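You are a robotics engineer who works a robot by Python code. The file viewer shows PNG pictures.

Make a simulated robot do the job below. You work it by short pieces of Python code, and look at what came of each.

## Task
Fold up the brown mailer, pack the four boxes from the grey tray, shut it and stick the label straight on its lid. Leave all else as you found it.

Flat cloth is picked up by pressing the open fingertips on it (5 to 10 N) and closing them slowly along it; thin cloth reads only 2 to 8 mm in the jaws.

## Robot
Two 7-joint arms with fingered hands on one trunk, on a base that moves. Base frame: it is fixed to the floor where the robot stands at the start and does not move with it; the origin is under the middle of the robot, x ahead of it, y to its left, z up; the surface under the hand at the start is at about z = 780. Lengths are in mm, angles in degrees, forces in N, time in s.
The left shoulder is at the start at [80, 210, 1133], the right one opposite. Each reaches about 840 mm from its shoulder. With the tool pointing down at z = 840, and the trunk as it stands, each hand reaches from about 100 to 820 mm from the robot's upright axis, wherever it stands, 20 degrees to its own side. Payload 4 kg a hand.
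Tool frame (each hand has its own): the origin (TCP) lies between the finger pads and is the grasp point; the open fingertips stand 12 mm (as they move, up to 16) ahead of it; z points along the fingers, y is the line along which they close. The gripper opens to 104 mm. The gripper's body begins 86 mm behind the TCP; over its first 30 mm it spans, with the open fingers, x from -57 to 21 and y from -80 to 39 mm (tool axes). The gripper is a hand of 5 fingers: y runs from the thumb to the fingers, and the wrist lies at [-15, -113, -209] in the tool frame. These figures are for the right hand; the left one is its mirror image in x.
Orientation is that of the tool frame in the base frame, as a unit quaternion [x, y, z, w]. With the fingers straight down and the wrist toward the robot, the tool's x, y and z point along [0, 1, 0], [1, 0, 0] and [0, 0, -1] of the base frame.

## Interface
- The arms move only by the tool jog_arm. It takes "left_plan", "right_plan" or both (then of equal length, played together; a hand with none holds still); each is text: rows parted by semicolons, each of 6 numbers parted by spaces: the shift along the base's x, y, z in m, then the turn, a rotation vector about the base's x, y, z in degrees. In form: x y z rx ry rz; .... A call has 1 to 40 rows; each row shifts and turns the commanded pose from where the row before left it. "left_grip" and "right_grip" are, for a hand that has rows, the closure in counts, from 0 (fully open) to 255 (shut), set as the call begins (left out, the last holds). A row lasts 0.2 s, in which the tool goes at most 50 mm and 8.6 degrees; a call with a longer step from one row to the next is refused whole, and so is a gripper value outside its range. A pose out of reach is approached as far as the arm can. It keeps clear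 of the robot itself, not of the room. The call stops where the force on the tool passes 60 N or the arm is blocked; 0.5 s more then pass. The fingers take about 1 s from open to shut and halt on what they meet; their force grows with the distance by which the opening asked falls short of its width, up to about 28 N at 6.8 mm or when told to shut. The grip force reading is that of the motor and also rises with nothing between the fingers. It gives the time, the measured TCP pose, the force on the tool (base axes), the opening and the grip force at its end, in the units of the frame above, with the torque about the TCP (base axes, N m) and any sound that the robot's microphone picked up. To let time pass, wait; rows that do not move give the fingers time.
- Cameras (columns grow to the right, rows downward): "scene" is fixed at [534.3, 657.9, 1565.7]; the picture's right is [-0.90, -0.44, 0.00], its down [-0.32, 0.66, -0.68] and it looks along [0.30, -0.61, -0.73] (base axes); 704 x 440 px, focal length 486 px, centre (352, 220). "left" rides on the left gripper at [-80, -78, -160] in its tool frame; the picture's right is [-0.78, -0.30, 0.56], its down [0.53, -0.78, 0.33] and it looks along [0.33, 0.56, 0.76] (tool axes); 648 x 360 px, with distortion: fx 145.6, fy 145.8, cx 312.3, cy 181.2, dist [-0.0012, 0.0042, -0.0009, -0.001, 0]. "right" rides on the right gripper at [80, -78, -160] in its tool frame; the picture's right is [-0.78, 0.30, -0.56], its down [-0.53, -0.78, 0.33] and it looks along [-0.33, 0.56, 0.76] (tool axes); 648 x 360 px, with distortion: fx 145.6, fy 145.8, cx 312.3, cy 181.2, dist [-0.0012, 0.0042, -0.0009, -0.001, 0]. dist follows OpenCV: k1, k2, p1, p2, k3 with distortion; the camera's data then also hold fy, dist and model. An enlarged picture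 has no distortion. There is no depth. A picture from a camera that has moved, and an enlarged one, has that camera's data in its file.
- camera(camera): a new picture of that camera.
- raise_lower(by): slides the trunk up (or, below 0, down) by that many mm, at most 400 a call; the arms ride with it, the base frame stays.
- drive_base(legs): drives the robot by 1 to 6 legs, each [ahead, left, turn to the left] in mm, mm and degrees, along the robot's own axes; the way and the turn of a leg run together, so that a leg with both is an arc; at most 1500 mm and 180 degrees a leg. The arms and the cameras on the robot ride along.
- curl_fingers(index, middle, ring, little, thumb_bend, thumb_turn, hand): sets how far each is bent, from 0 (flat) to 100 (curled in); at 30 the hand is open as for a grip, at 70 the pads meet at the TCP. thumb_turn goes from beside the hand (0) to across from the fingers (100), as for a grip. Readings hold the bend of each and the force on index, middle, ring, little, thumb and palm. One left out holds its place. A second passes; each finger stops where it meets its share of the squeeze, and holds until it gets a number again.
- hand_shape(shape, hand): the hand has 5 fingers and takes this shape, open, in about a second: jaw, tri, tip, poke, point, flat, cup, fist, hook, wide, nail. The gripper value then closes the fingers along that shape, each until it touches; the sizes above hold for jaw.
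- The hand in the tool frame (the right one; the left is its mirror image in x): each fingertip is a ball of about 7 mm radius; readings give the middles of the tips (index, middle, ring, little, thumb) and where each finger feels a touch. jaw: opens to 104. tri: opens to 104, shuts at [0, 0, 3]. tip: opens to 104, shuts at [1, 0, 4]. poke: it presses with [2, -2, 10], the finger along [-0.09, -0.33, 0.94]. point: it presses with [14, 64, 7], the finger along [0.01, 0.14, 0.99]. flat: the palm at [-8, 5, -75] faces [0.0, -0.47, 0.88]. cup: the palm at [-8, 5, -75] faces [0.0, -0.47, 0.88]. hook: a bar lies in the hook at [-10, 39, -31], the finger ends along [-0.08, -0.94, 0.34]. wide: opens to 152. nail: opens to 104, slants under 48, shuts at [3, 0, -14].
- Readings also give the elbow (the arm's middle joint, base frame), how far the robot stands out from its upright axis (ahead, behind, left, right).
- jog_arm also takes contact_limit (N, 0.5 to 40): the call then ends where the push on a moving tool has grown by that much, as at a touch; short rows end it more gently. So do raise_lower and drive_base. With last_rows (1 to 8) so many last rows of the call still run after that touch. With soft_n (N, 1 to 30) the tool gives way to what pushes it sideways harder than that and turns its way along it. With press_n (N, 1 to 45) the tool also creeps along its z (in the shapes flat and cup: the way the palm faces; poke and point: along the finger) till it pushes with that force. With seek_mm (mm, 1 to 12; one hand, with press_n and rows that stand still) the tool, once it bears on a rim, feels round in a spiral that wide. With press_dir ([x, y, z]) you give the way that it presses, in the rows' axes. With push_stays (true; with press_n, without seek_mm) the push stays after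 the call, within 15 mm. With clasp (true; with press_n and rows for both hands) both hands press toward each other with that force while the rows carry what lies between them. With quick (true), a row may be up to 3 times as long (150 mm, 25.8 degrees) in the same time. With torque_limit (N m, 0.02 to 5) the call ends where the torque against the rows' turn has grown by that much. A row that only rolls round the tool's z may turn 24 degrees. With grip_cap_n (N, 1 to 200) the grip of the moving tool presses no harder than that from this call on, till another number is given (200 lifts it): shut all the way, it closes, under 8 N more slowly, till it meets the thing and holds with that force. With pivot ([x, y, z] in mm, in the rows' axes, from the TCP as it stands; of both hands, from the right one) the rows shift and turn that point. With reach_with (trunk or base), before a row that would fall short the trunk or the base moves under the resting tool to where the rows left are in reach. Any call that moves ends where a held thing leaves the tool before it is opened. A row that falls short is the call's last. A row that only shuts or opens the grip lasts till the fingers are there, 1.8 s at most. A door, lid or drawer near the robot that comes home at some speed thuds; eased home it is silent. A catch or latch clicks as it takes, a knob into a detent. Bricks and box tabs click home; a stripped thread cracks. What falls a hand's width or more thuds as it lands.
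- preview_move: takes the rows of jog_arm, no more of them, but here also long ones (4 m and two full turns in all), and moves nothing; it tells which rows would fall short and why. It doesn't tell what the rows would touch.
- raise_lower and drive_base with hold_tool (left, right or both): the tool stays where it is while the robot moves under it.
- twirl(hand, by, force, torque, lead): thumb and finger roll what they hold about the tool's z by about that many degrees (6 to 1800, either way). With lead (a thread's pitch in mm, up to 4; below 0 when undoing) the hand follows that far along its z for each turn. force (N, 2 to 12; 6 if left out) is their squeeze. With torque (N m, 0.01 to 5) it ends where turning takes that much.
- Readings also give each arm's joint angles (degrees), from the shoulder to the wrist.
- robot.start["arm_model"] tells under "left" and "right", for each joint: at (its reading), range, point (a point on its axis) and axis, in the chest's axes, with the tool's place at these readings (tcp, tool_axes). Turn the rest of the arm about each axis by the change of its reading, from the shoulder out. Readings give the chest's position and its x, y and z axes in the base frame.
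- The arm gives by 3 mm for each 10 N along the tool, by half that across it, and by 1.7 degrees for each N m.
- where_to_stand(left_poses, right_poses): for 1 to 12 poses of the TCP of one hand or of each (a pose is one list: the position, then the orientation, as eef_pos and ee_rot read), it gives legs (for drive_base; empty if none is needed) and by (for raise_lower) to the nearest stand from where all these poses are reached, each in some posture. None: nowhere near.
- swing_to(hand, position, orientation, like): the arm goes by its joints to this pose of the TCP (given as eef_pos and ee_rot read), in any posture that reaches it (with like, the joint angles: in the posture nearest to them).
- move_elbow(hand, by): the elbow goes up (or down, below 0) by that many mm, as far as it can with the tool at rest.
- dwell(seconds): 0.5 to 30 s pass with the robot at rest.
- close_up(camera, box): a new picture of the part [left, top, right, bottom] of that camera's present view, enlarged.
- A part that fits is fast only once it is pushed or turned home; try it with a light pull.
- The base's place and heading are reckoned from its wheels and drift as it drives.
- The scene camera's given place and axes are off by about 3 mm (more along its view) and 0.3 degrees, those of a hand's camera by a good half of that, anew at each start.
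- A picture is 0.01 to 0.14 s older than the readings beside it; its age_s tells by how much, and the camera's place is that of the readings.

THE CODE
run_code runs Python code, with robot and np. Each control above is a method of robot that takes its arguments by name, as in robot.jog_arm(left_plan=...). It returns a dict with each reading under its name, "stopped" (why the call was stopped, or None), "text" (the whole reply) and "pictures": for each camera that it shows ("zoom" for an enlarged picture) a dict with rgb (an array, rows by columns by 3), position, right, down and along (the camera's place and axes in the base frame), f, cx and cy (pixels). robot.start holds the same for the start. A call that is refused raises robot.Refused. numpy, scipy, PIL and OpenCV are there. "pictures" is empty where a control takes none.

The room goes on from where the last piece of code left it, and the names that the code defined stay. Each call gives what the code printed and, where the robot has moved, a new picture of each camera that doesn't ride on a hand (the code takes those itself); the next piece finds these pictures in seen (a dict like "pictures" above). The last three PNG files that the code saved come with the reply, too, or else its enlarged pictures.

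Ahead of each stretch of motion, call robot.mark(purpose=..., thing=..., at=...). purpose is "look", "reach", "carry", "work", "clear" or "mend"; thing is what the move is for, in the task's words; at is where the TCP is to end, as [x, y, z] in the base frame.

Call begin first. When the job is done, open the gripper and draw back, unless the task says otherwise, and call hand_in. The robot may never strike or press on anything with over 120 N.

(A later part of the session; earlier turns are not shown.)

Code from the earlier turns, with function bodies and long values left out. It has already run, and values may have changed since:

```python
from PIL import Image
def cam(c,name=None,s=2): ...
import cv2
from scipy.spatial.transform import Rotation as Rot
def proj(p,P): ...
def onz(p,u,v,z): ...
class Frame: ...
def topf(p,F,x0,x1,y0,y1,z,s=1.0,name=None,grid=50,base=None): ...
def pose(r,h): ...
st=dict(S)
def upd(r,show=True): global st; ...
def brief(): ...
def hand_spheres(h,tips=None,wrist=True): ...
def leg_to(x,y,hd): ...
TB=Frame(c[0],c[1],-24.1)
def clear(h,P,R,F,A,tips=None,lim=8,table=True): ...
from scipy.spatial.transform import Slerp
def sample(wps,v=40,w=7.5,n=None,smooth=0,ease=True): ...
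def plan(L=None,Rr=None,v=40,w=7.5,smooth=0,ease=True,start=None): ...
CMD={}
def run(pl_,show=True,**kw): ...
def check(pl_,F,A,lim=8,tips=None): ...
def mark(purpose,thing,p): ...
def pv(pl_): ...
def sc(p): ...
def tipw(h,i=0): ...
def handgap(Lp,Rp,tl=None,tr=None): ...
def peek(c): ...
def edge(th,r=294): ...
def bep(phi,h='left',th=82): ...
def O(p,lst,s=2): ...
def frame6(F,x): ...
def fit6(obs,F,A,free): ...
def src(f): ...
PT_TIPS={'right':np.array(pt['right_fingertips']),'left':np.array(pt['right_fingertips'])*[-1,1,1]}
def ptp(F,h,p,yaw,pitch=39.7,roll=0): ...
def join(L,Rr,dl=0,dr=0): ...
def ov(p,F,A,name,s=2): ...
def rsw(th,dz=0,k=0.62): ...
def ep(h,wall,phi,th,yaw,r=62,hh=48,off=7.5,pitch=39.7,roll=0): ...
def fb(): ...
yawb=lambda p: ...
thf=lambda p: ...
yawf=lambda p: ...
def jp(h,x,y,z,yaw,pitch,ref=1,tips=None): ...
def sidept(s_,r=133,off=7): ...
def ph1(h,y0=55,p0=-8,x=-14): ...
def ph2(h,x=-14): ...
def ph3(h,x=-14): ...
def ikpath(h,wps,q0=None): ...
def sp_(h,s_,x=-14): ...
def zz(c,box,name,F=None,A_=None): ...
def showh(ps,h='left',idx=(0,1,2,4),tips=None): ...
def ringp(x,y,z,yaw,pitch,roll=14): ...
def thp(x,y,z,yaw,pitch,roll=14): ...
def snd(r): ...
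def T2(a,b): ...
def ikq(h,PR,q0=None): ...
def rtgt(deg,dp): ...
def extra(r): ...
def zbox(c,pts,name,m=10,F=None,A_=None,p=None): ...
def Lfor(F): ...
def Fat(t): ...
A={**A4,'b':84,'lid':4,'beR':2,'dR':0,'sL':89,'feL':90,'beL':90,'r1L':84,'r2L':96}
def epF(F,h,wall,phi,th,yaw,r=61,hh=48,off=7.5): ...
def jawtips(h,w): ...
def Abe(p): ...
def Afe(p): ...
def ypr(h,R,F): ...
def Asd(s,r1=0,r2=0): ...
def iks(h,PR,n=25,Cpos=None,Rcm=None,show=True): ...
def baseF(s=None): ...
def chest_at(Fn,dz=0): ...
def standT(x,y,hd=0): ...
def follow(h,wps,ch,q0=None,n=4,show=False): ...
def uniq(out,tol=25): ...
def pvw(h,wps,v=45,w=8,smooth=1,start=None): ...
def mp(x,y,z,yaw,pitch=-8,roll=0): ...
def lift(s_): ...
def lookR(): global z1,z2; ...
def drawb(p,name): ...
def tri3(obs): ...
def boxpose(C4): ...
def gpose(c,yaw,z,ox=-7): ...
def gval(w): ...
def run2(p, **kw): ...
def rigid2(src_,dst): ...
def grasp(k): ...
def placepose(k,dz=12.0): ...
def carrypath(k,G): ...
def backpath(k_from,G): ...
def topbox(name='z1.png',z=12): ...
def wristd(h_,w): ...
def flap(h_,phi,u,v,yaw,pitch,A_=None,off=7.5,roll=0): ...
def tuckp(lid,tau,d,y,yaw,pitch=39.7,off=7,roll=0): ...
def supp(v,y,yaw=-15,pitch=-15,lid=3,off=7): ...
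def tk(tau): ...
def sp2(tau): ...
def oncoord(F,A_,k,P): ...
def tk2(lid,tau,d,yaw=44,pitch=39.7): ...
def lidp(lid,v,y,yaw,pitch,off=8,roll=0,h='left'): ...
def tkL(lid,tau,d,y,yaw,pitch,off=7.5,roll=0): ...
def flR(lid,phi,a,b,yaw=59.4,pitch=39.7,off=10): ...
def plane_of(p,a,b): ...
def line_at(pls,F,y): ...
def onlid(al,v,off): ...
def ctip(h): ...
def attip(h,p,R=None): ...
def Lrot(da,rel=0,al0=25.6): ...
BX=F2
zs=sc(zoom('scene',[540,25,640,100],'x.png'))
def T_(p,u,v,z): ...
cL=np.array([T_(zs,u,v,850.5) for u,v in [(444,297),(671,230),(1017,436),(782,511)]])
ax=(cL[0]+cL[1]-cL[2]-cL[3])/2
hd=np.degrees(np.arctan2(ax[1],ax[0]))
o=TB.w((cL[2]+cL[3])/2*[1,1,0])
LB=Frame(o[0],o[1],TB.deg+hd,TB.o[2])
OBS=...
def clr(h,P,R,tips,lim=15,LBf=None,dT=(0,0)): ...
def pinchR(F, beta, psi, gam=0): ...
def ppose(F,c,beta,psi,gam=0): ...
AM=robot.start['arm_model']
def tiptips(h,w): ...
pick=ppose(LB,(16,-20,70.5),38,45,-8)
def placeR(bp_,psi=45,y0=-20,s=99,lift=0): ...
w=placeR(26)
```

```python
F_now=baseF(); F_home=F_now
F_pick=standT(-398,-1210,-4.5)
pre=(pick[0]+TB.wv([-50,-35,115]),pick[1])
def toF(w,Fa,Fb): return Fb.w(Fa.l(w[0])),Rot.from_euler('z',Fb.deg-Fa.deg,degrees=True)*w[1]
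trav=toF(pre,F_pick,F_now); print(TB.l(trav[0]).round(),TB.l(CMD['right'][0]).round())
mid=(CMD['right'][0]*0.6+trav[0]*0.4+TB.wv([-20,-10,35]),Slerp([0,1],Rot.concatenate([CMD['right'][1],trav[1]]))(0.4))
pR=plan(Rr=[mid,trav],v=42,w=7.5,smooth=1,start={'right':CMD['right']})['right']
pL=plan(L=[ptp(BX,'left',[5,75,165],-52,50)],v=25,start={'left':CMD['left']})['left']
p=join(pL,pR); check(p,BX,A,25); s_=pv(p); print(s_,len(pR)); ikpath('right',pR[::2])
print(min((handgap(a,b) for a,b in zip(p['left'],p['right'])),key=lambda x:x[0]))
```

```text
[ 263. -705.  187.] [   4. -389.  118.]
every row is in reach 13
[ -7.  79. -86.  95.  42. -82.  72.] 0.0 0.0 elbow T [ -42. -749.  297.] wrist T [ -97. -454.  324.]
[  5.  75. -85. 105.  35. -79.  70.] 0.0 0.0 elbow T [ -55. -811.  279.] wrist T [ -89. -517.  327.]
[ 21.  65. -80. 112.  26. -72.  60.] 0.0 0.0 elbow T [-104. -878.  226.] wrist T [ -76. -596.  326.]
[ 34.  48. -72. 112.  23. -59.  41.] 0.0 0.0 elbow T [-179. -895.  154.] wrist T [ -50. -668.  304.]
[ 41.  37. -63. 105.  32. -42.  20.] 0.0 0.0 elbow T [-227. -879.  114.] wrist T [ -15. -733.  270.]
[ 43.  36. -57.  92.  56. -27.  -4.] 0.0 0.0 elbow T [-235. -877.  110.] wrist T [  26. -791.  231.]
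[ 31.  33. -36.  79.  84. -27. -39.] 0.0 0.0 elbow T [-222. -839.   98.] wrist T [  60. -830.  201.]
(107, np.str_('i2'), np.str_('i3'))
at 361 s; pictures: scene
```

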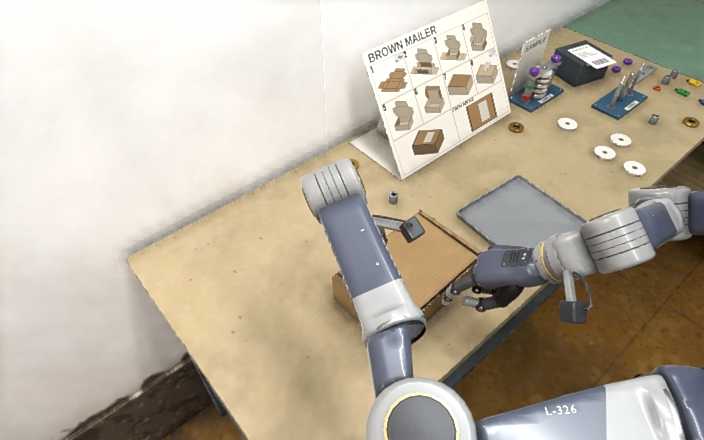

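```python
mark('reach','label',pick[0])
r=run(p); extra(r)
r=upd(robot.hand_shape(shape='tip',hand='right'),False); brief(); print(st['right_fingertips'])
pr=cam('right'); pl_=cam('left')
Image.fromarray(cv2.resize(pl_['rgb'],None,fx=2,fy=2,interpolation=cv2.INTER_CUBIC)).save('left.png')
Image.fromarray(cv2.resize(pr['rgb'],None,fx=2,fy=2,interpolation=cv2.INTER_CUBIC)).save('right.png')
zs5=zz('scene',[310,195,500,350],'scene.png')
print([l for l in r['text'].split('\n') if 'stands' in l])
```

```text
left err [-1.1 -1.5  0.5] [ 0.1  0.  -0.1]
right err [-1.5  2.  -1. ] [-0.   0.  -0.4]
t 365.1 stopped: None
  left [704.2, 243.0, 957.0] F [0.2, -0.3, 0.5] T [0.0, 0.0, 0.0] w 0.1 ff [0.0, 0.0, 0.0, 0.1, 0.0, 0.0] q [63.8, 89.3, -79.4, 82.5, 99.5, -76.4, -26.6]
  right [632.5, -215.1, 966.3] F [-0.2, 1.1, 0.2] T [-0.02, 0.01, 0.0] w 95.9 ff [0.0, 0.1, 0.1, 0.1, 0.1, 0.0] q [51.6, 64.9, -93.7, 80.9, 75.3, 10.9, 11.3]
t 366.0 stopped: None
  left [704.2, 243.0, 956.9] F [0.0, -1.1, -0.3] T [0.01, -0.03, 0.01] w 0.1 ff [0.1, 0.1, 0.0, 0.1, 0.1, 0.0] q [63.8, 89.3, -79.4, 82.5, 99.5, -76.4, -26.6]
  right [634.4, -214.5, 966.3] F [-0.1, 0.3, -0.3] T [0.0, 0.0, 0.01] w 97.8 ff [0.0, 0.1, 0.0, 0.0, 0.0, 0.1] q [51.5, 64.8, -93.6, 80.8, 75.3, 10.8, 11.2]
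[[0.8, 59.5, 1.9], [-9.0, -4.5, -47.0], [-24.9, -8.6, -56.8], [-35.9, -9.1, -63.2], [0.7, -54.7, 3.0]]
['stands out: [722.0, 270.0, 549.0, 508.0]']
at 366 s; pictures: scene, left.png, right.png, scene.png
```

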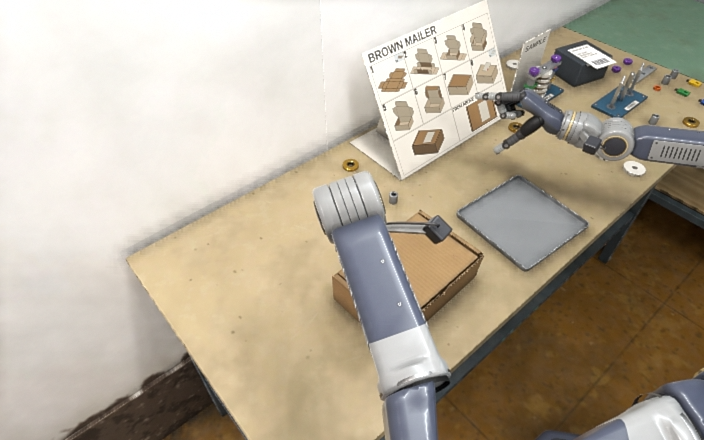

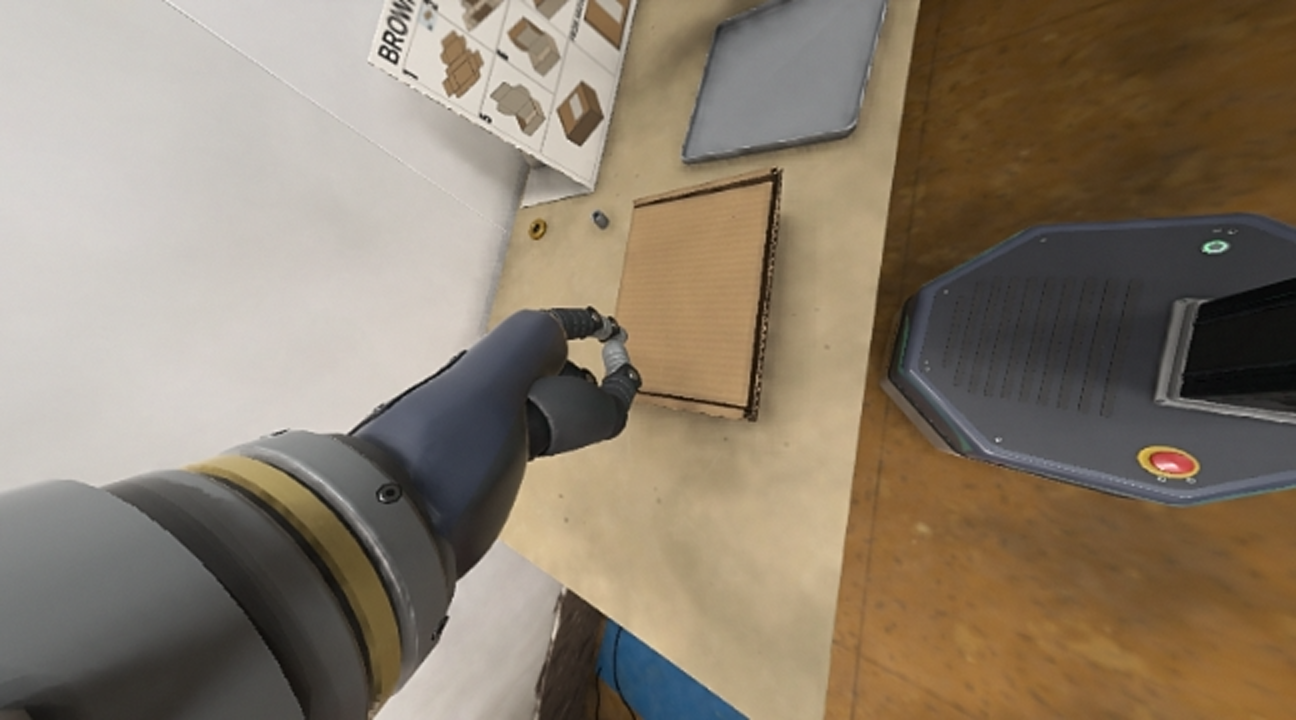

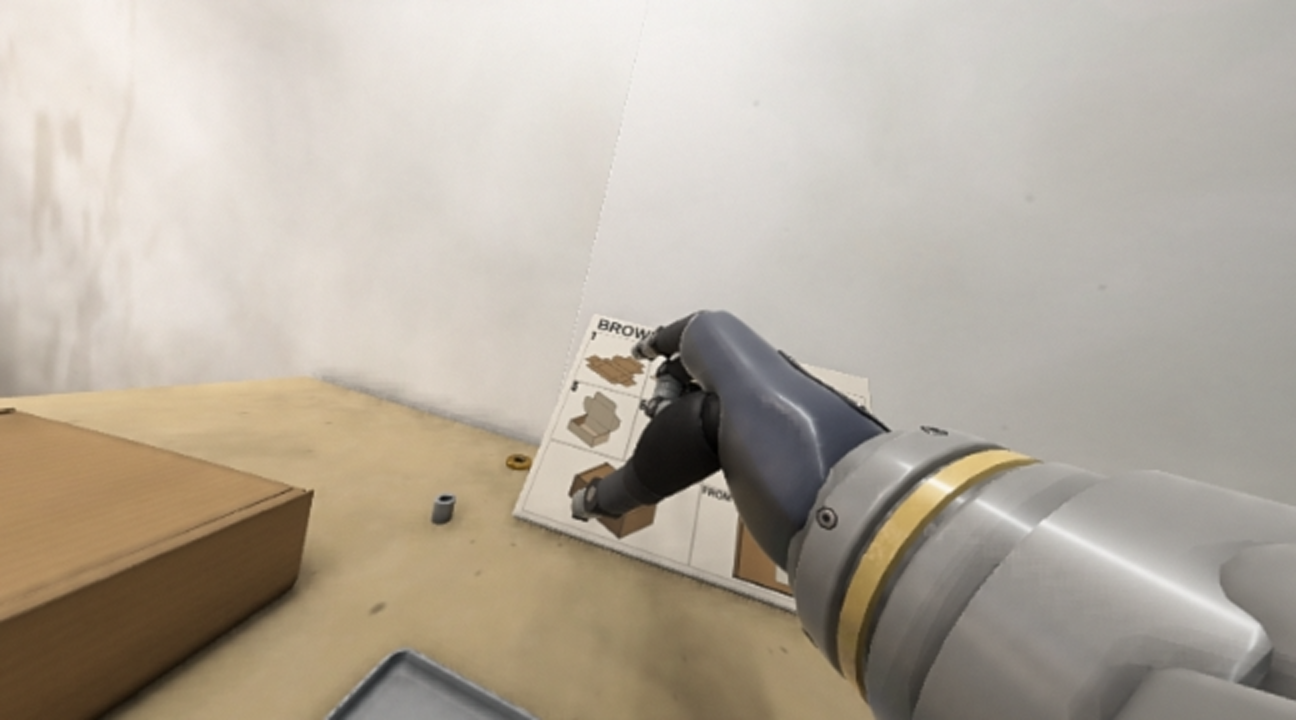

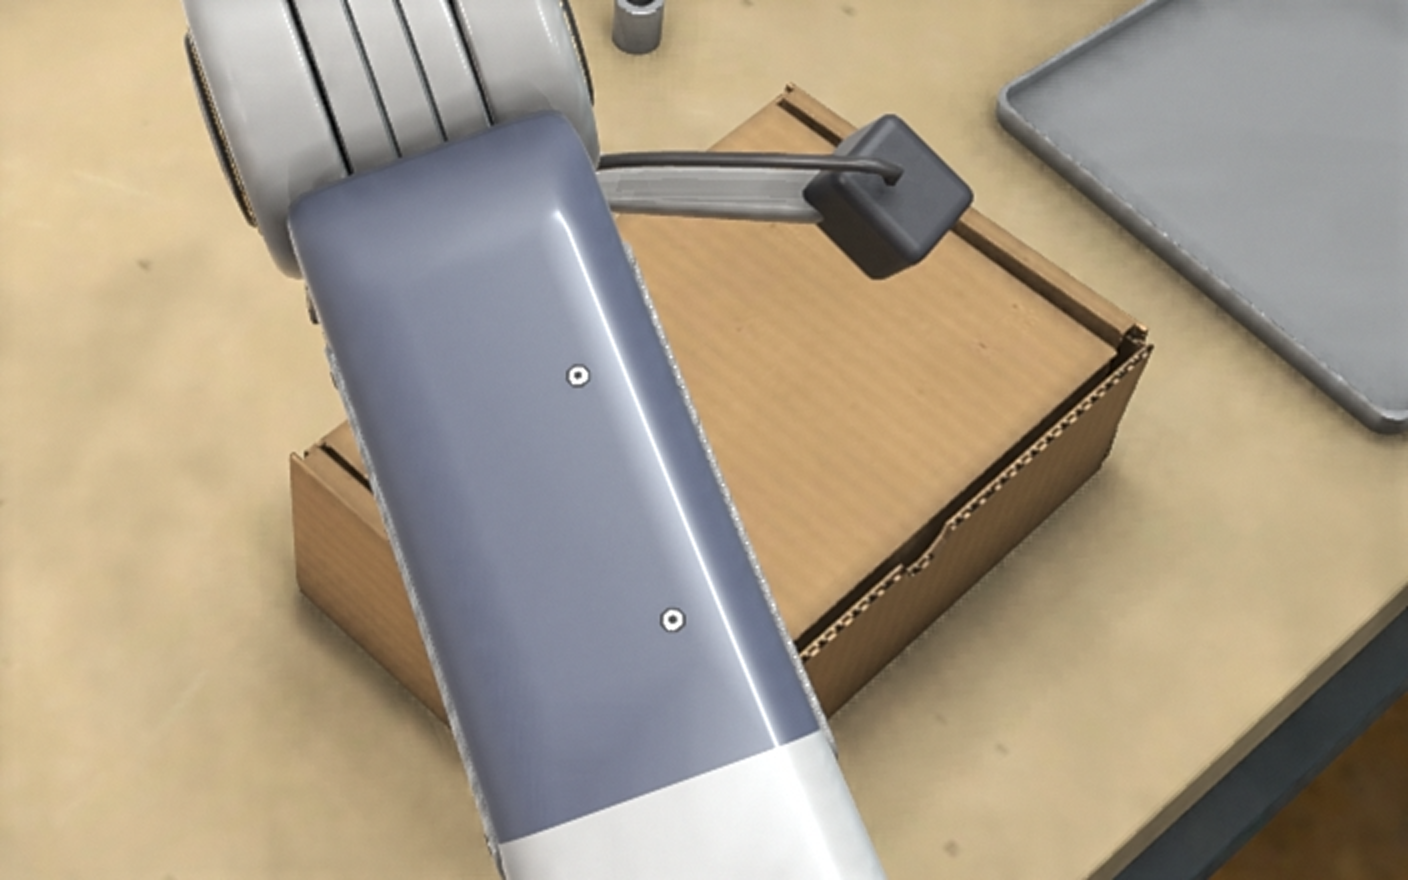

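```python
z6=sc(zz('scene',[540,100,704,330],'scene.png'))
full=sc(cam('scene'))
topf(full,TB,-700,300,-2600,-400,-780,0.5,'top.png',100)
zl=zz('left',[440,0,648,110],'left.png')
print(TB.l(np.array(st['right_elbow'])) if 'right_elbow' in st else [k for k in st])
```

```text
[-201.58155488 -977.38922569  228.4       ]
at 366 s; pictures: scene.png, top.png, left.png
```

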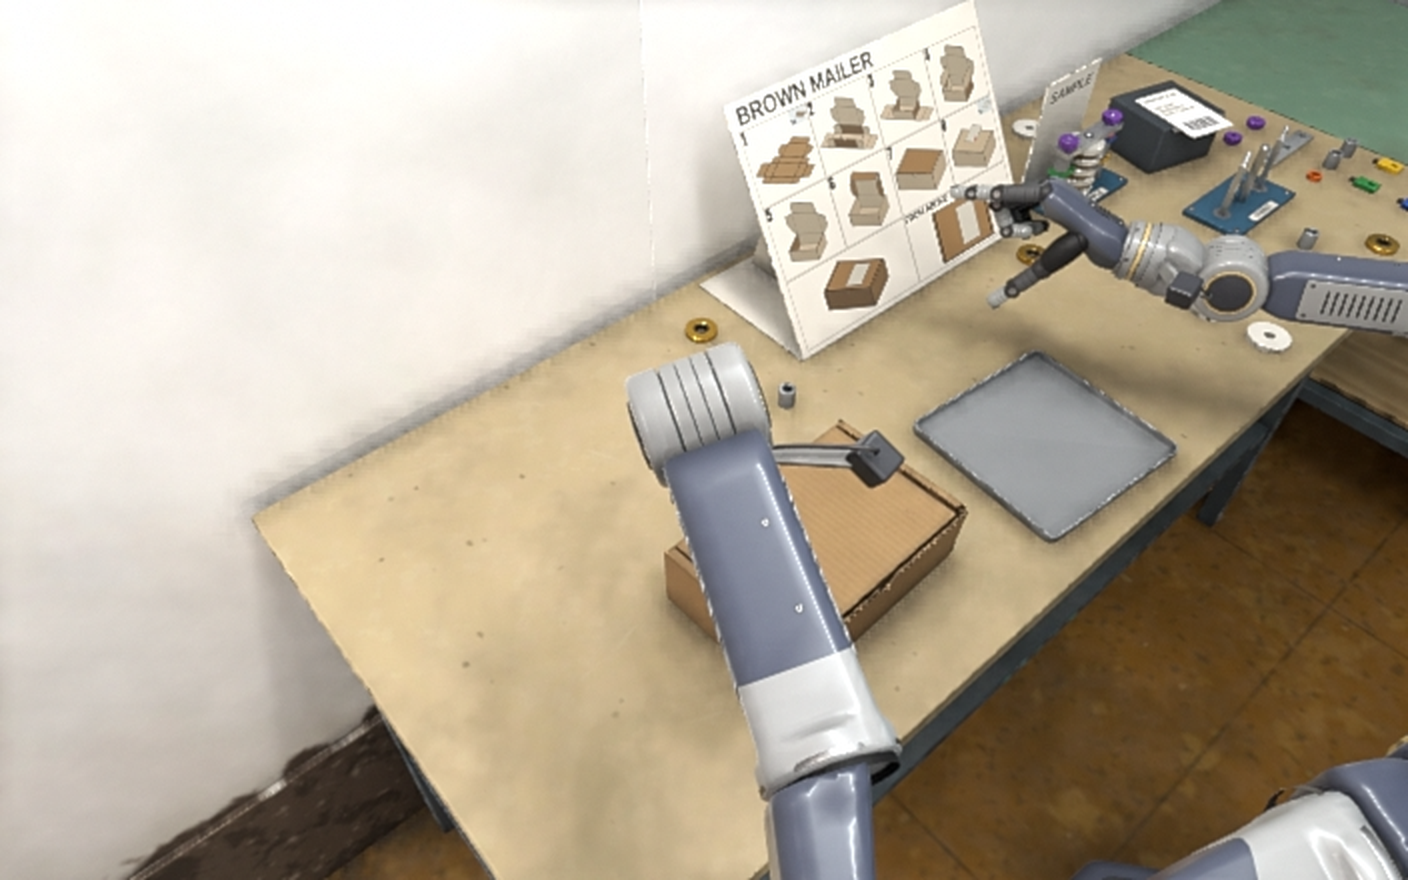

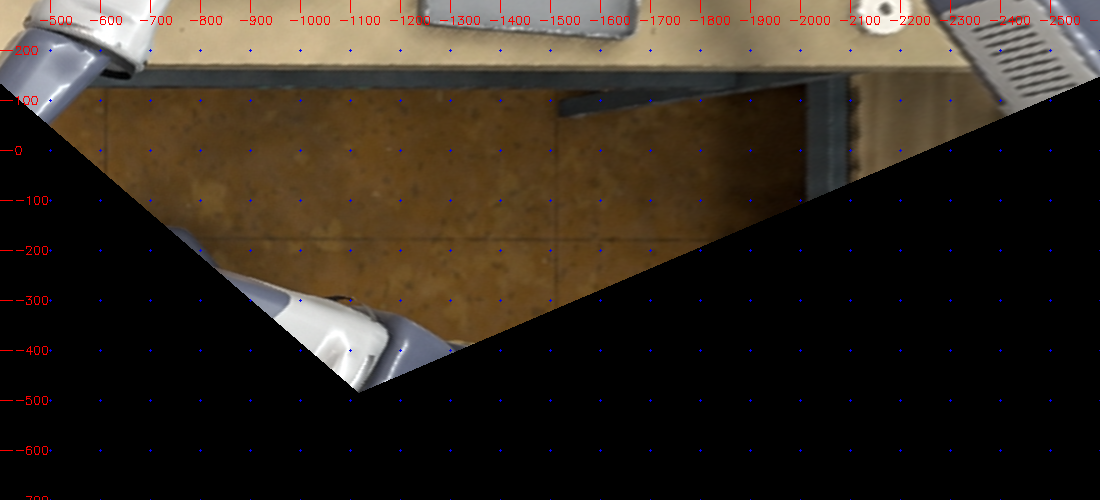

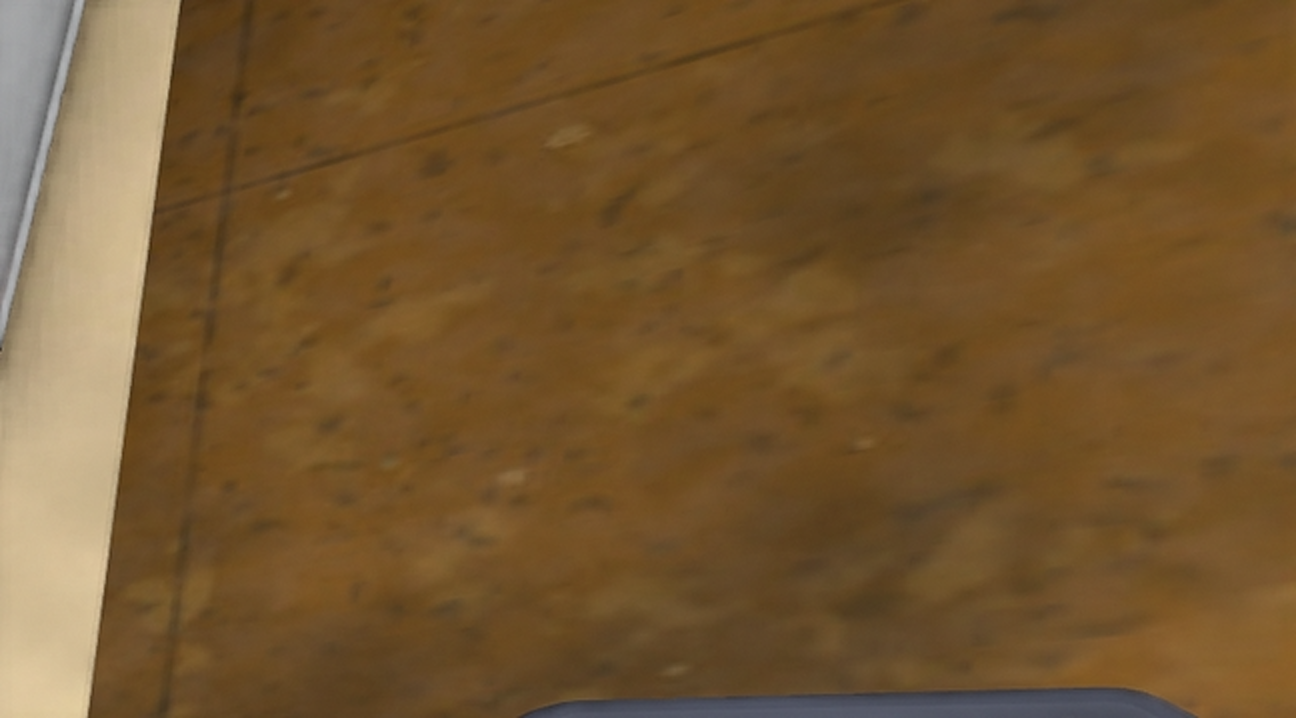

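```python
cands=[]
def seenby(p,pts):
    out=[]
    for x in pts:
        d=(x-p['position'])@p['along']
        if d<50: out.append(False); continue
        uv=proj(p,x); out.append(0<uv[0]<p['rgb'].shape[1] and 0<uv[1]<p['rgb'].shape[0])
    return out
pts=[TB.w(x) for x in [(-200,-1700,0),(-200,-1700,200),(0,-1700,100),(-400,-1700,100)]]
def walk(v,name,depth=0):
    if isinstance(v,dict):
        if 'rgb' in v and 'position' in v:
            s=seenby(v,pts)
            if sum(s)>=2: cands.append((name,v,s))
        elif depth<3:
            for k,x in v.items(): walk(x,f'{name}[{k!r}]',depth+1)
    elif isinstance(v,(list,tuple)) and depth<3 and len(v)<2000:
        for i,x in enumerate(v): walk(x,f'{name}[{i}]',depth+1)
for k,v in list(globals().items()):
    if k not in('cands','globals','__builtins__'): walk(v,k)
walk(robot.start,'start')
for n,v,s in cands: print(n,s,TB.l(v['position']).round(),v['rgb'].shape,round(v['f']))
```

```text
at 366 s; pictures: none, as the robot has not moved
```

```python
TT=np.array(st['right_fingertips']); print(TT)
for sx,sy,hd_ in [(-398,-1100,-4.5),(-380,-1100,-4.5),(-380,-1080,-4.5),(-370,-1060,-4.5)]:
    Fp=standT(sx,sy,hd_); ch=chest_at(Fp); w0=toF(CMD['right'],F_now,Fp)
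    wps=sample([w0,(pick[0]+TB.wv([-30,-25,60]),pick[1]),pick],30,7.5)
    m,qs=follow('right',wps,ch); print(sx,sy,m,qs[-1].round()); follow('right',wps[-1:],ch,qs[-1],show=True)
    print('  drive clearance',min((min(clr('right',*toF(CMD['right'],F_now,standT(sx,y,hd_)),TT,200).items(),key=lambda x:x[1]) for y in np.arange(-800,sy-1,-20)),key=lambda x:x[1]))
```

```text
[[  0.8  59.5   1.9]
 [ -9.   -4.5 -47. ]
 [-24.9  -8.6 -56.8]
 [-35.9  -9.1 -63.2]
 [  0.7 -54.7   3. ]]
-398 -1100 40 [ 38.  51. -71.  42.  -4.  34.  72.]
    [ 38.  50. -69.  42.  -7.  34.  73.] 0 0 elbow [ -182. -1478.   160.]
  drive clearance ('post1:t3', 35.3)
-380 -1100 46 [ 43.  49. -73.  48.  -5.  32.  72.]
    [ 43.  48. -71.  48.  -9.  32.  74.] 0 0 elbow [ -184. -1485.   153.]
  drive clearance ('post1:t3', 40.5)
-380 -1080 43 [ 44.  50. -72.  45.  -7.  35.  75.]
    [ 43.  49. -70.  45. -10.  35.  76.] 0 0 elbow [ -183. -1469.   156.]
  drive clearance ('post1:t3', 40.5)
-370 -1060 43 [ 46.  49. -71.  45. -12.  37.  78.]
    [ 46.  49. -69.  45. -14.  37.  79.] 0 0 elbow [ -183. -1454.   154.]
  drive clearance ('post1:t3', 46.4)
at 366 s; pictures: none, as the robot has not moved
```

```python
F_pick=standT(-380,-1085,-4.5)
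leg=leg_to(F_pick.o[0],F_pick.o[1],F_pick.deg); print(leg)
mark('reach','label',pick[0])
r=upd(robot.drive_base(legs=[leg]),False); extra(r); brief()
for h in('left','right'): CMD[h]=pose(st,h)
print(st['robot x, y, heading'],F_pick.o,F_pick.deg)
pr=cam('right'); pl_=cam('left')
Image.fromarray(cv2.resize(pl_['rgb'],None,fx=2,fy=2,interpolation=cv2.INTER_CUBIC)).save('left.png')
Image.fromarray(cv2.resize(pr['rgb'],None,fx=2,fy=2,interpolation=cv2.INTER_CUBIC)).save('right.png')
```

```text
[60.3, -551.3, 0.0]
t 369.6 stopped: None
  left [487.5, -273.5, 955.5] F [-0.8, 0.3, 0.1] T [0.0, -0.03, 0.01] w 0.1 ff [0.0, 0.0, 0.0, 0.1, 0.1, 0.0] q [63.9, 89.2, -79.4, 82.5, 99.5, -76.4, -26.6]
  right [411.9, -731.8, 966.5] F [-0.2, 0.6, 0.2] T [-0.02, -0.02, -0.02] w 104.2 ff [0.0, 0.1, 0.0, 0.0, 0.0, 0.0] q [51.5, 64.8, -93.6, 80.8, 75.3, 10.8, 11.2]
[-119.1, -293.0, -29.7] [-108.10721157 -301.07710679    0.        ] -28.6
at 370 s; pictures: scene, left.png, right.png
```

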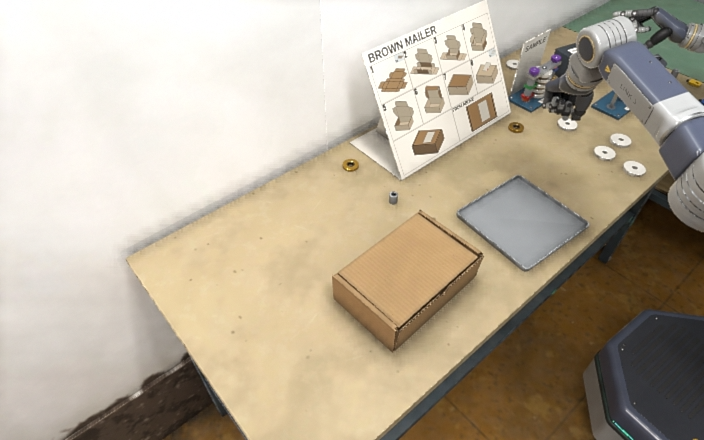

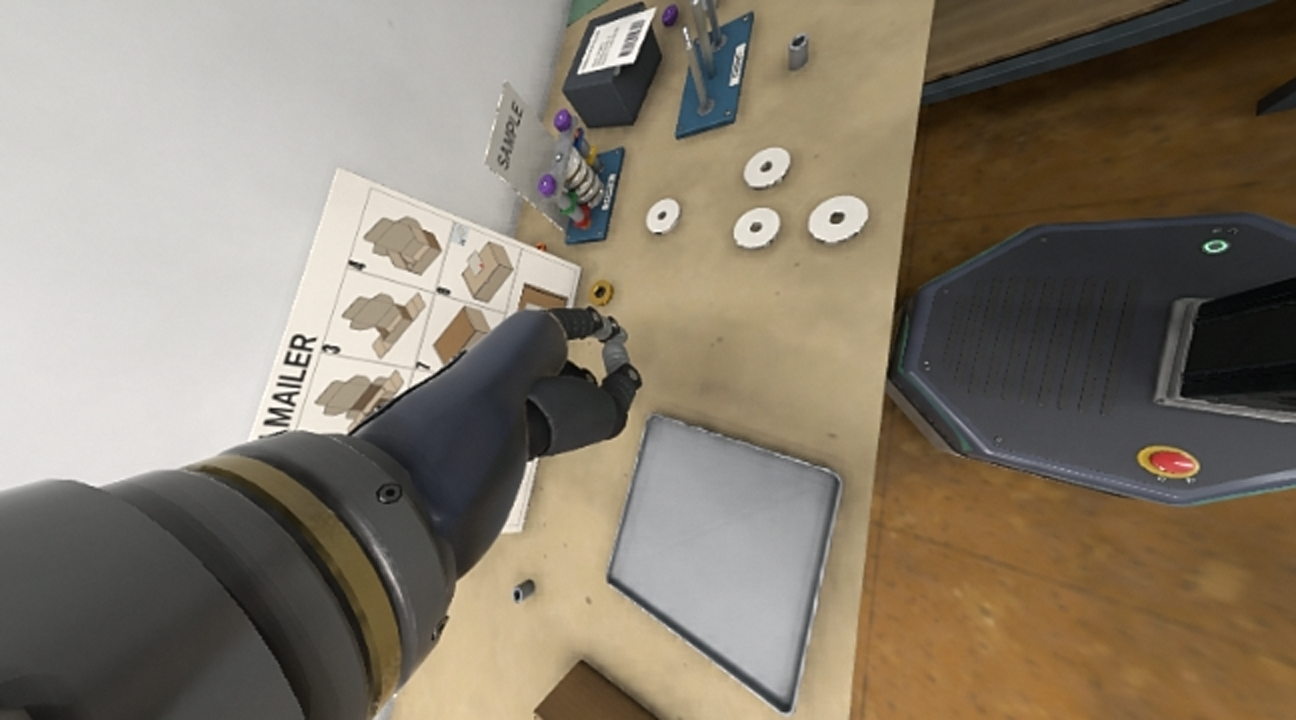

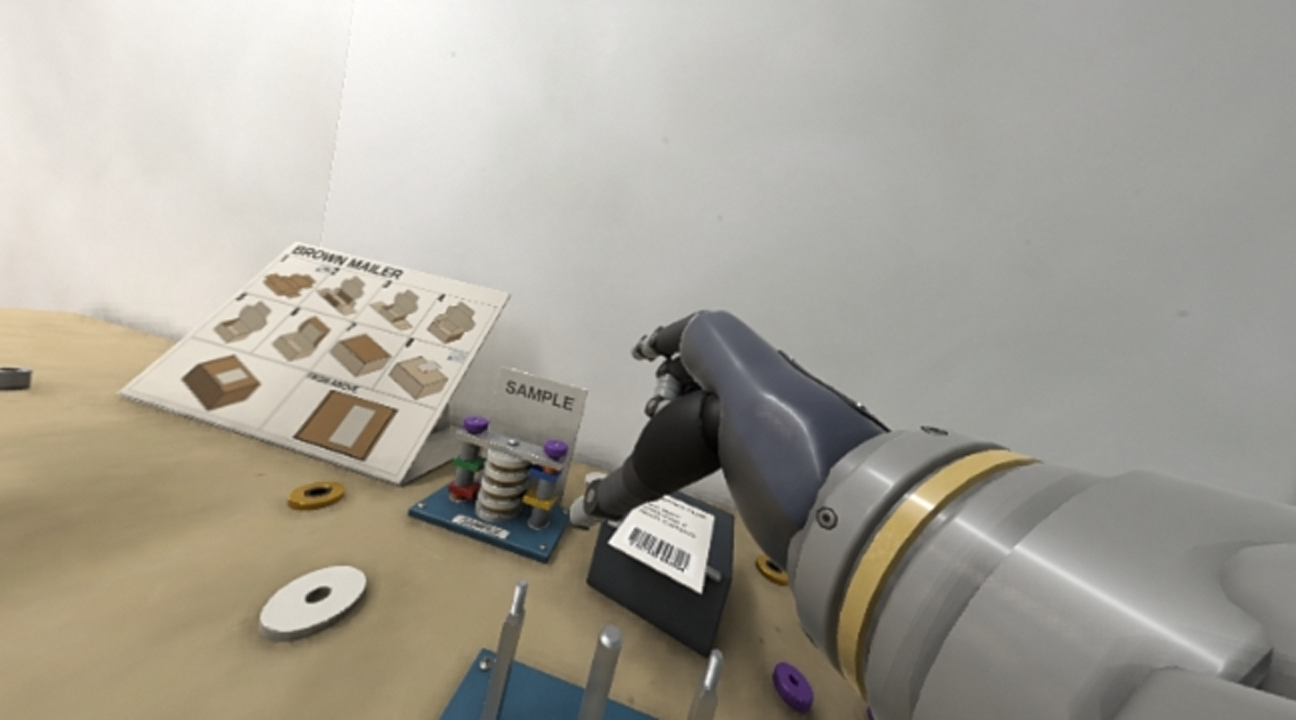

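```python
za=zz('right',[285,235,385,335],'r1.png')
zb=zz('left',[278,0,368,66],'l1.png')
zc=zz('right',[235,280,375,360],'r2.png')
```

```text
at 370 s; pictures: r1.png, l1.png, r2.png
```

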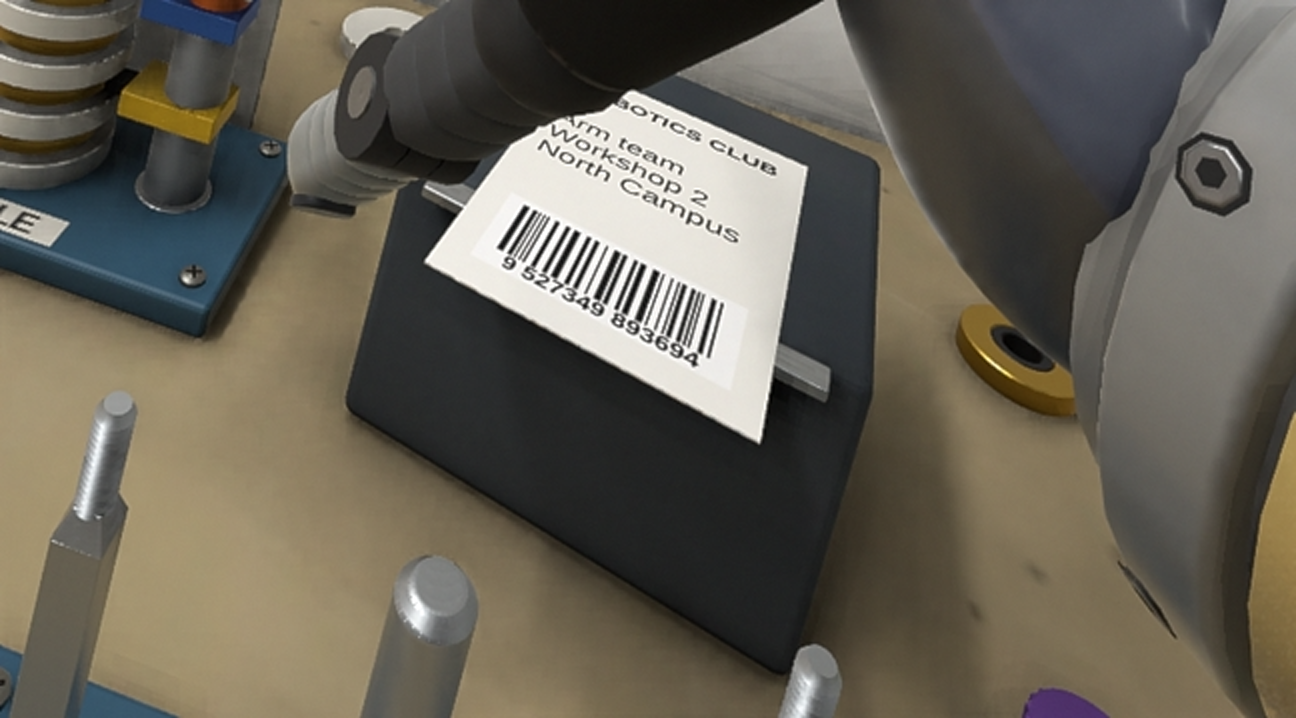

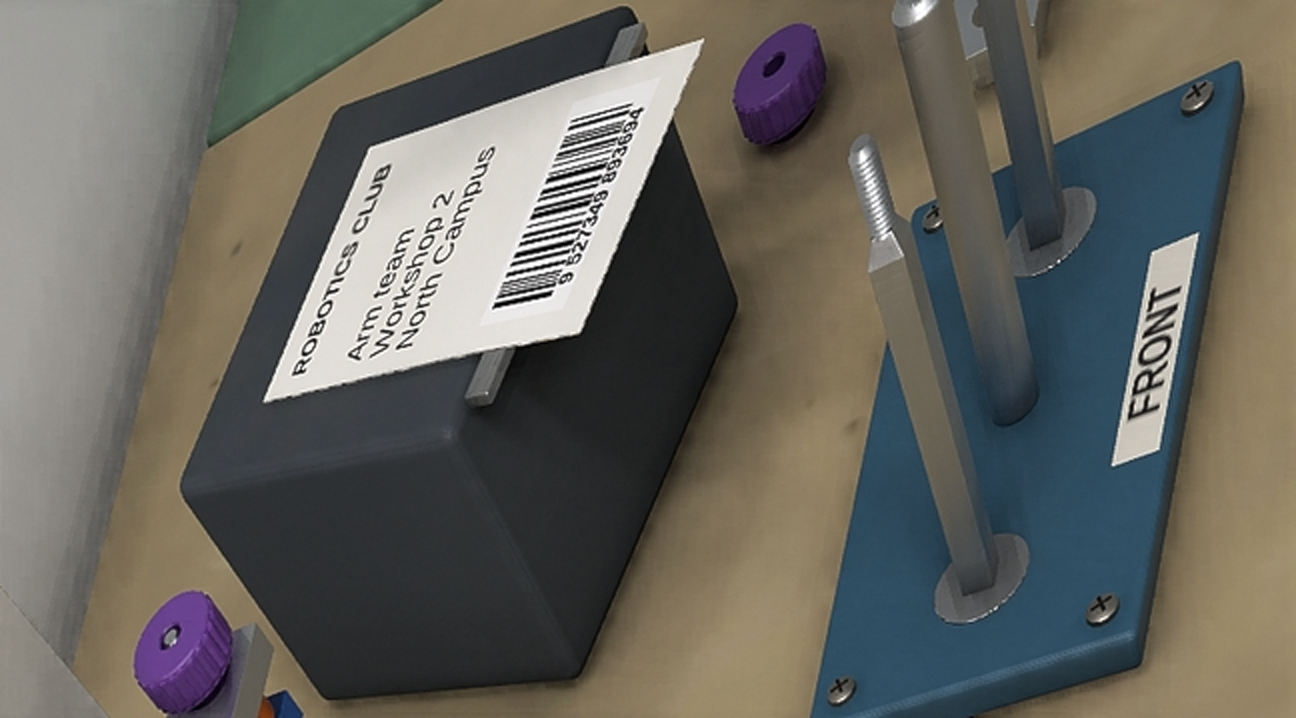

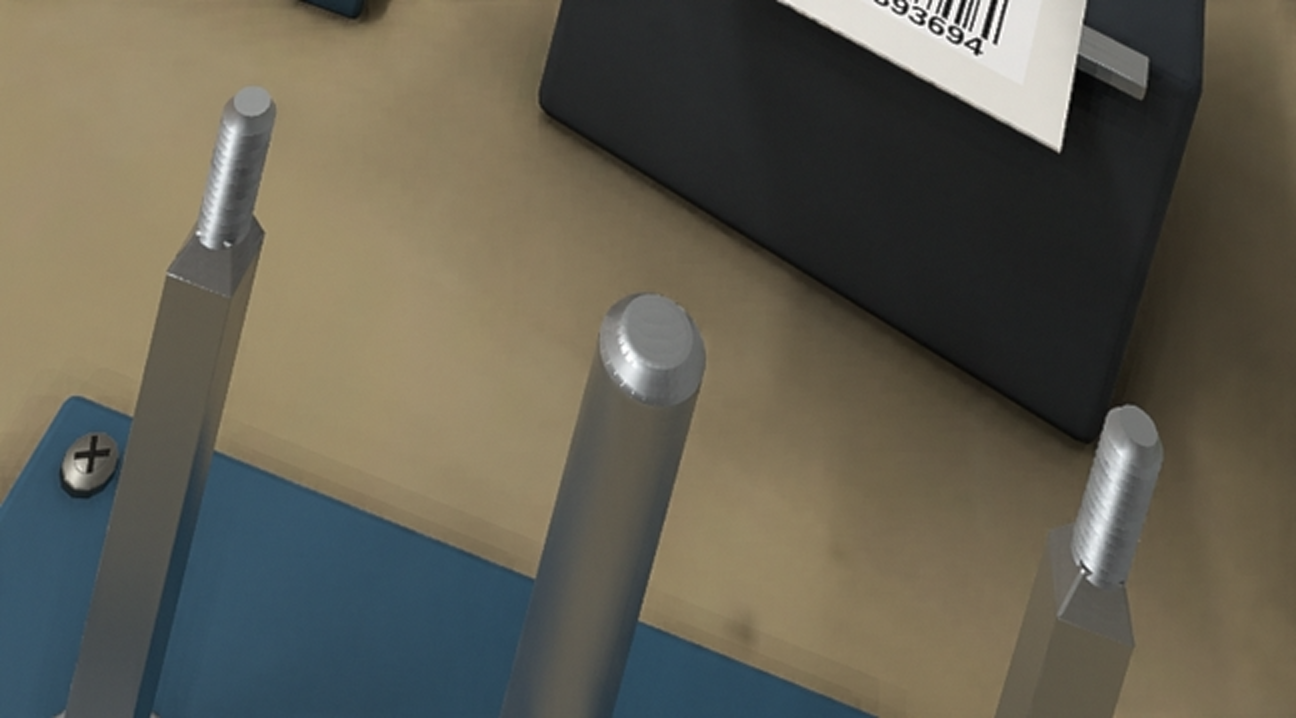

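```python
tr={'FL':[(za,425,263),(zb,581,333)],'FR':[(za,761,442),(zb,703,39)],'BR':[(za,807,166),(zb,370,147)],'post1':[(za,119,403),(zb,861,146)],'post2':[(za,436,587),(zb,915,4)],'barR':[(za,829,392),(zb,645,28)]}
PP={}
for k,v in tr.items():
    P,e=tri3(v); PP[k]=P; print(k,'T',TB.l(P).round(1),'LB',LB.l(P).round(1),e)
for z in (69,71,73):
    c=np.array([LB.l(onz(za,u/2,v/2,780+z)) for u,v in [(425,263),(761,442),(807,166)]]); print(z,c.round(1).tolist(),np.linalg.norm(c[0]-c[1]).round(1),np.linalg.norm(c[2]-c[1]).round(1))
    c=np.array([LB.l(onz(zb,u/2,v/2,780+z)) for u,v in [(581,333),(703,39),(370,147),(263,401)]]); print('   L',c.round(1).tolist(),np.linalg.norm(c-np.roll(c,-1,0),axis=1).round(1))
print('post3',TB.l(onz(zc,1133/2,425/2,PP['post1'][2])).round(1),'post1',TB.l(onz(zc,253/2,102/2,PP['post1'][2])).round(1))
```

```text
FL T [  310.3 -1279.5    73.2] LB [-5.4 44.8 73.2] [0.7, 0.7]
FR T [  291.6 -1353.5    73.7] LB [ -4.4 -31.5  73.7] [1.0, 1.0]
BR T [  403.  -1382.3    74.1] LB [110.6 -30.6  74.1] [0.9, 0.9]
post1 T [  219.9 -1243.7   104. ] LB [-101.9   56.2  104. ] [0.5, 0.5]
post2 T [  220.9 -1293.3    93.4] LB [-88.3   8.5  93.4] [0.5, 0.5]
barR T [  313.  -1371.5    72.4] LB [ 20.8 -43.4  72.4] [0.6, 0.6]
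69 [[-1.1, 46.2, 69.0], [0.1, -31.8, 69.0], [118.8, -30.9, 69.0]] 78.0 118.7
   L [[1.3, 38.4, 69.0], [3.5, -40.5, 69.0], [121.3, -40.3, 69.0], [120.4, 37.9, 69.0]] [ 78.9 117.8  78.3 119.1]
71 [[-3.7, 45.4, 71.0], [-2.6, -31.6, 71.0], [114.7, -30.7, 71.0]] 77.1 117.3
   L [[-1.3, 41.1, 71.0], [0.8, -37.2, 71.0], [117.8, -37.1, 71.0], [117.0, 40.7, 71.0]] [ 78.3 117.   77.7 118.3]
73 [[-6.4, 44.7, 73.0], [-5.2, -31.5, 73.0], [110.7, -30.5, 73.0]] 76.1 115.9
   L [[-3.9, 43.8, 73.0], [-1.8, -34.0, 73.0], [114.4, -33.8, 73.0], [113.5, 43.4, 73.0]] [ 77.7 116.1  77.2 117.4]
post3 [  218.7 -1343.1   104. ] post1 [  219.1 -1243.8   104. ]
at 370 s; pictures: none, as the robot has not moved
```

```python
o=(PP['FL']+PP['FR'])/2; LB=Frame(o[0],o[1],LB.deg+0.6,783.0)   # label top at 70.3 in this frame
OBS=[(n,x-1,y,hh+3,rr) for n,x,y,hh,rr in OBS]
def tipT(w):
    t=TT.copy(); t[0,1]=7+w/2*1.01; t[4,1]=-7-w/2*0.92; t[0,2]=t[4,2]=3.5; return t
ang=(38,45,-8)
pick=ppose(LB,(15,-20,70.2),*ang); preg=ppose(LB,(-9,-31,71),*ang)
w1=(preg[0]+LB.wv([-2,-6,85]),preg[1])
pR=plan(Rr=[w1,preg],v=30,smooth=1,start={'right':CMD['right']})['right']
for i,w in enumerate(pR):
    ww=max(24,104-i*20); print(i,LB.l(w[0]).round(),clr('right',*w,tipT(ww),22))
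p={'right':pR}; print(pv(p)); print(clr('right',*pick,tipT(24),22))
```

```text
0 [-42.  42. 184.] {}
1 [-38.  29. 180.] {}
2 [-29.   4. 172.] {}
3 [-20. -20. 163.] {}
4 [-13. -35. 141.] {}
5 [-12. -36. 114.] {'post3:t1': 14.1}
6 [-11. -34.  87.] {'post3:t1': 11.4}
7 [-11. -33.  73.] {'post3:t1': 10.8}
every row is in reach
{'disp:i3': 10.8, 'bar:i3': 8.4}
at 370 s; pictures: scene
```

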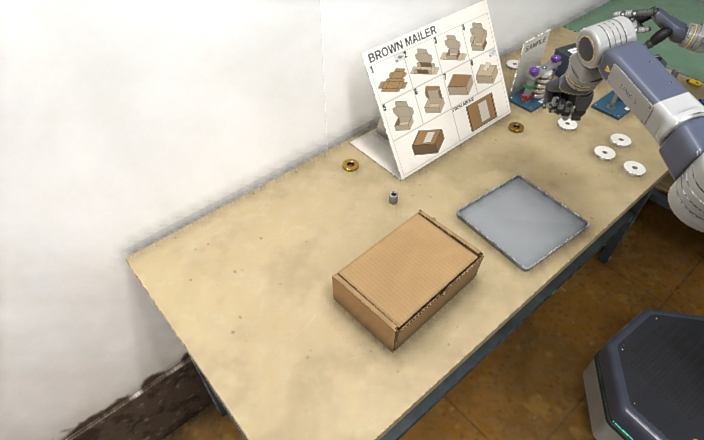

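```python
preg=ppose(LB,(-9,-37,71.5),*ang); w1=(preg[0]+LB.wv([-1,-5,88]),preg[1])
pR=plan(Rr=[w1,preg],v=26,smooth=1,start={'right':CMD['right']})['right']
print([min(clr('right',*w,tipT(max(24,104-i*20)),60).values(),default=60) for i,w in enumerate(pR)])
mark('reach','label',pick[0])
r=run({'right':pR},right_grip=gval(24)); extra(r)
print(st['right_fingertips'],[LB.l(tipw('right',i)).round(1) for i in(0,4)])
za=zbox('right',[LB.w(x) for x in [(0,45,70),(0,-60,40),(115,-40,70),(-30,-40,100),(115,40,70)]],'r1.png',6)
zb=zz('left',[290,0,400,70],'l1.png')
zs=zz('scene',[560,20,680,110],'s1.png')
```

```text
[35.9, 47.1, 49.9, 42.8, 37.3, 27.0, 17.7, 16.3, 15.7]
right err [ 0.8  1.3 -0.2] [-0.1  0.  -0.1]
t 372.3 stopped: None
  left [486.5, -274.5, 955.5] F [0.7, 0.1, 0.5] T [-0.03, -0.01, 0.0] w 0.1 ff [0.0, 0.1, 0.0, 0.0, 0.0, 0.0] q [63.8, 89.4, -79.3, 82.5, 99.6, -76.5, -26.6]
  right [386.9, -813.4, 856.1] F [1.2, -0.6, 0.6] T [0.0, 0.0, -0.01] w 22.9 ff [0.0, 0.1, 0.0, 0.0, 0.0, 0.1] q [46.9, 69.0, -116.9, 54.4, 59.5, 40.5, 43.4]
[[1.0, 18.6, 3.7], [-9.0, -4.5, -47.0], [-24.3, -7.1, -55.9], [-37.0, -7.9, -61.6], [0.1, -19.4, 2.8]] [array([  1.7, -32. ,  86.1]), array([-21.4, -38.6,  56.6])]
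at 372 s; pictures: scene, r1.png, l1.png, s1.png
```

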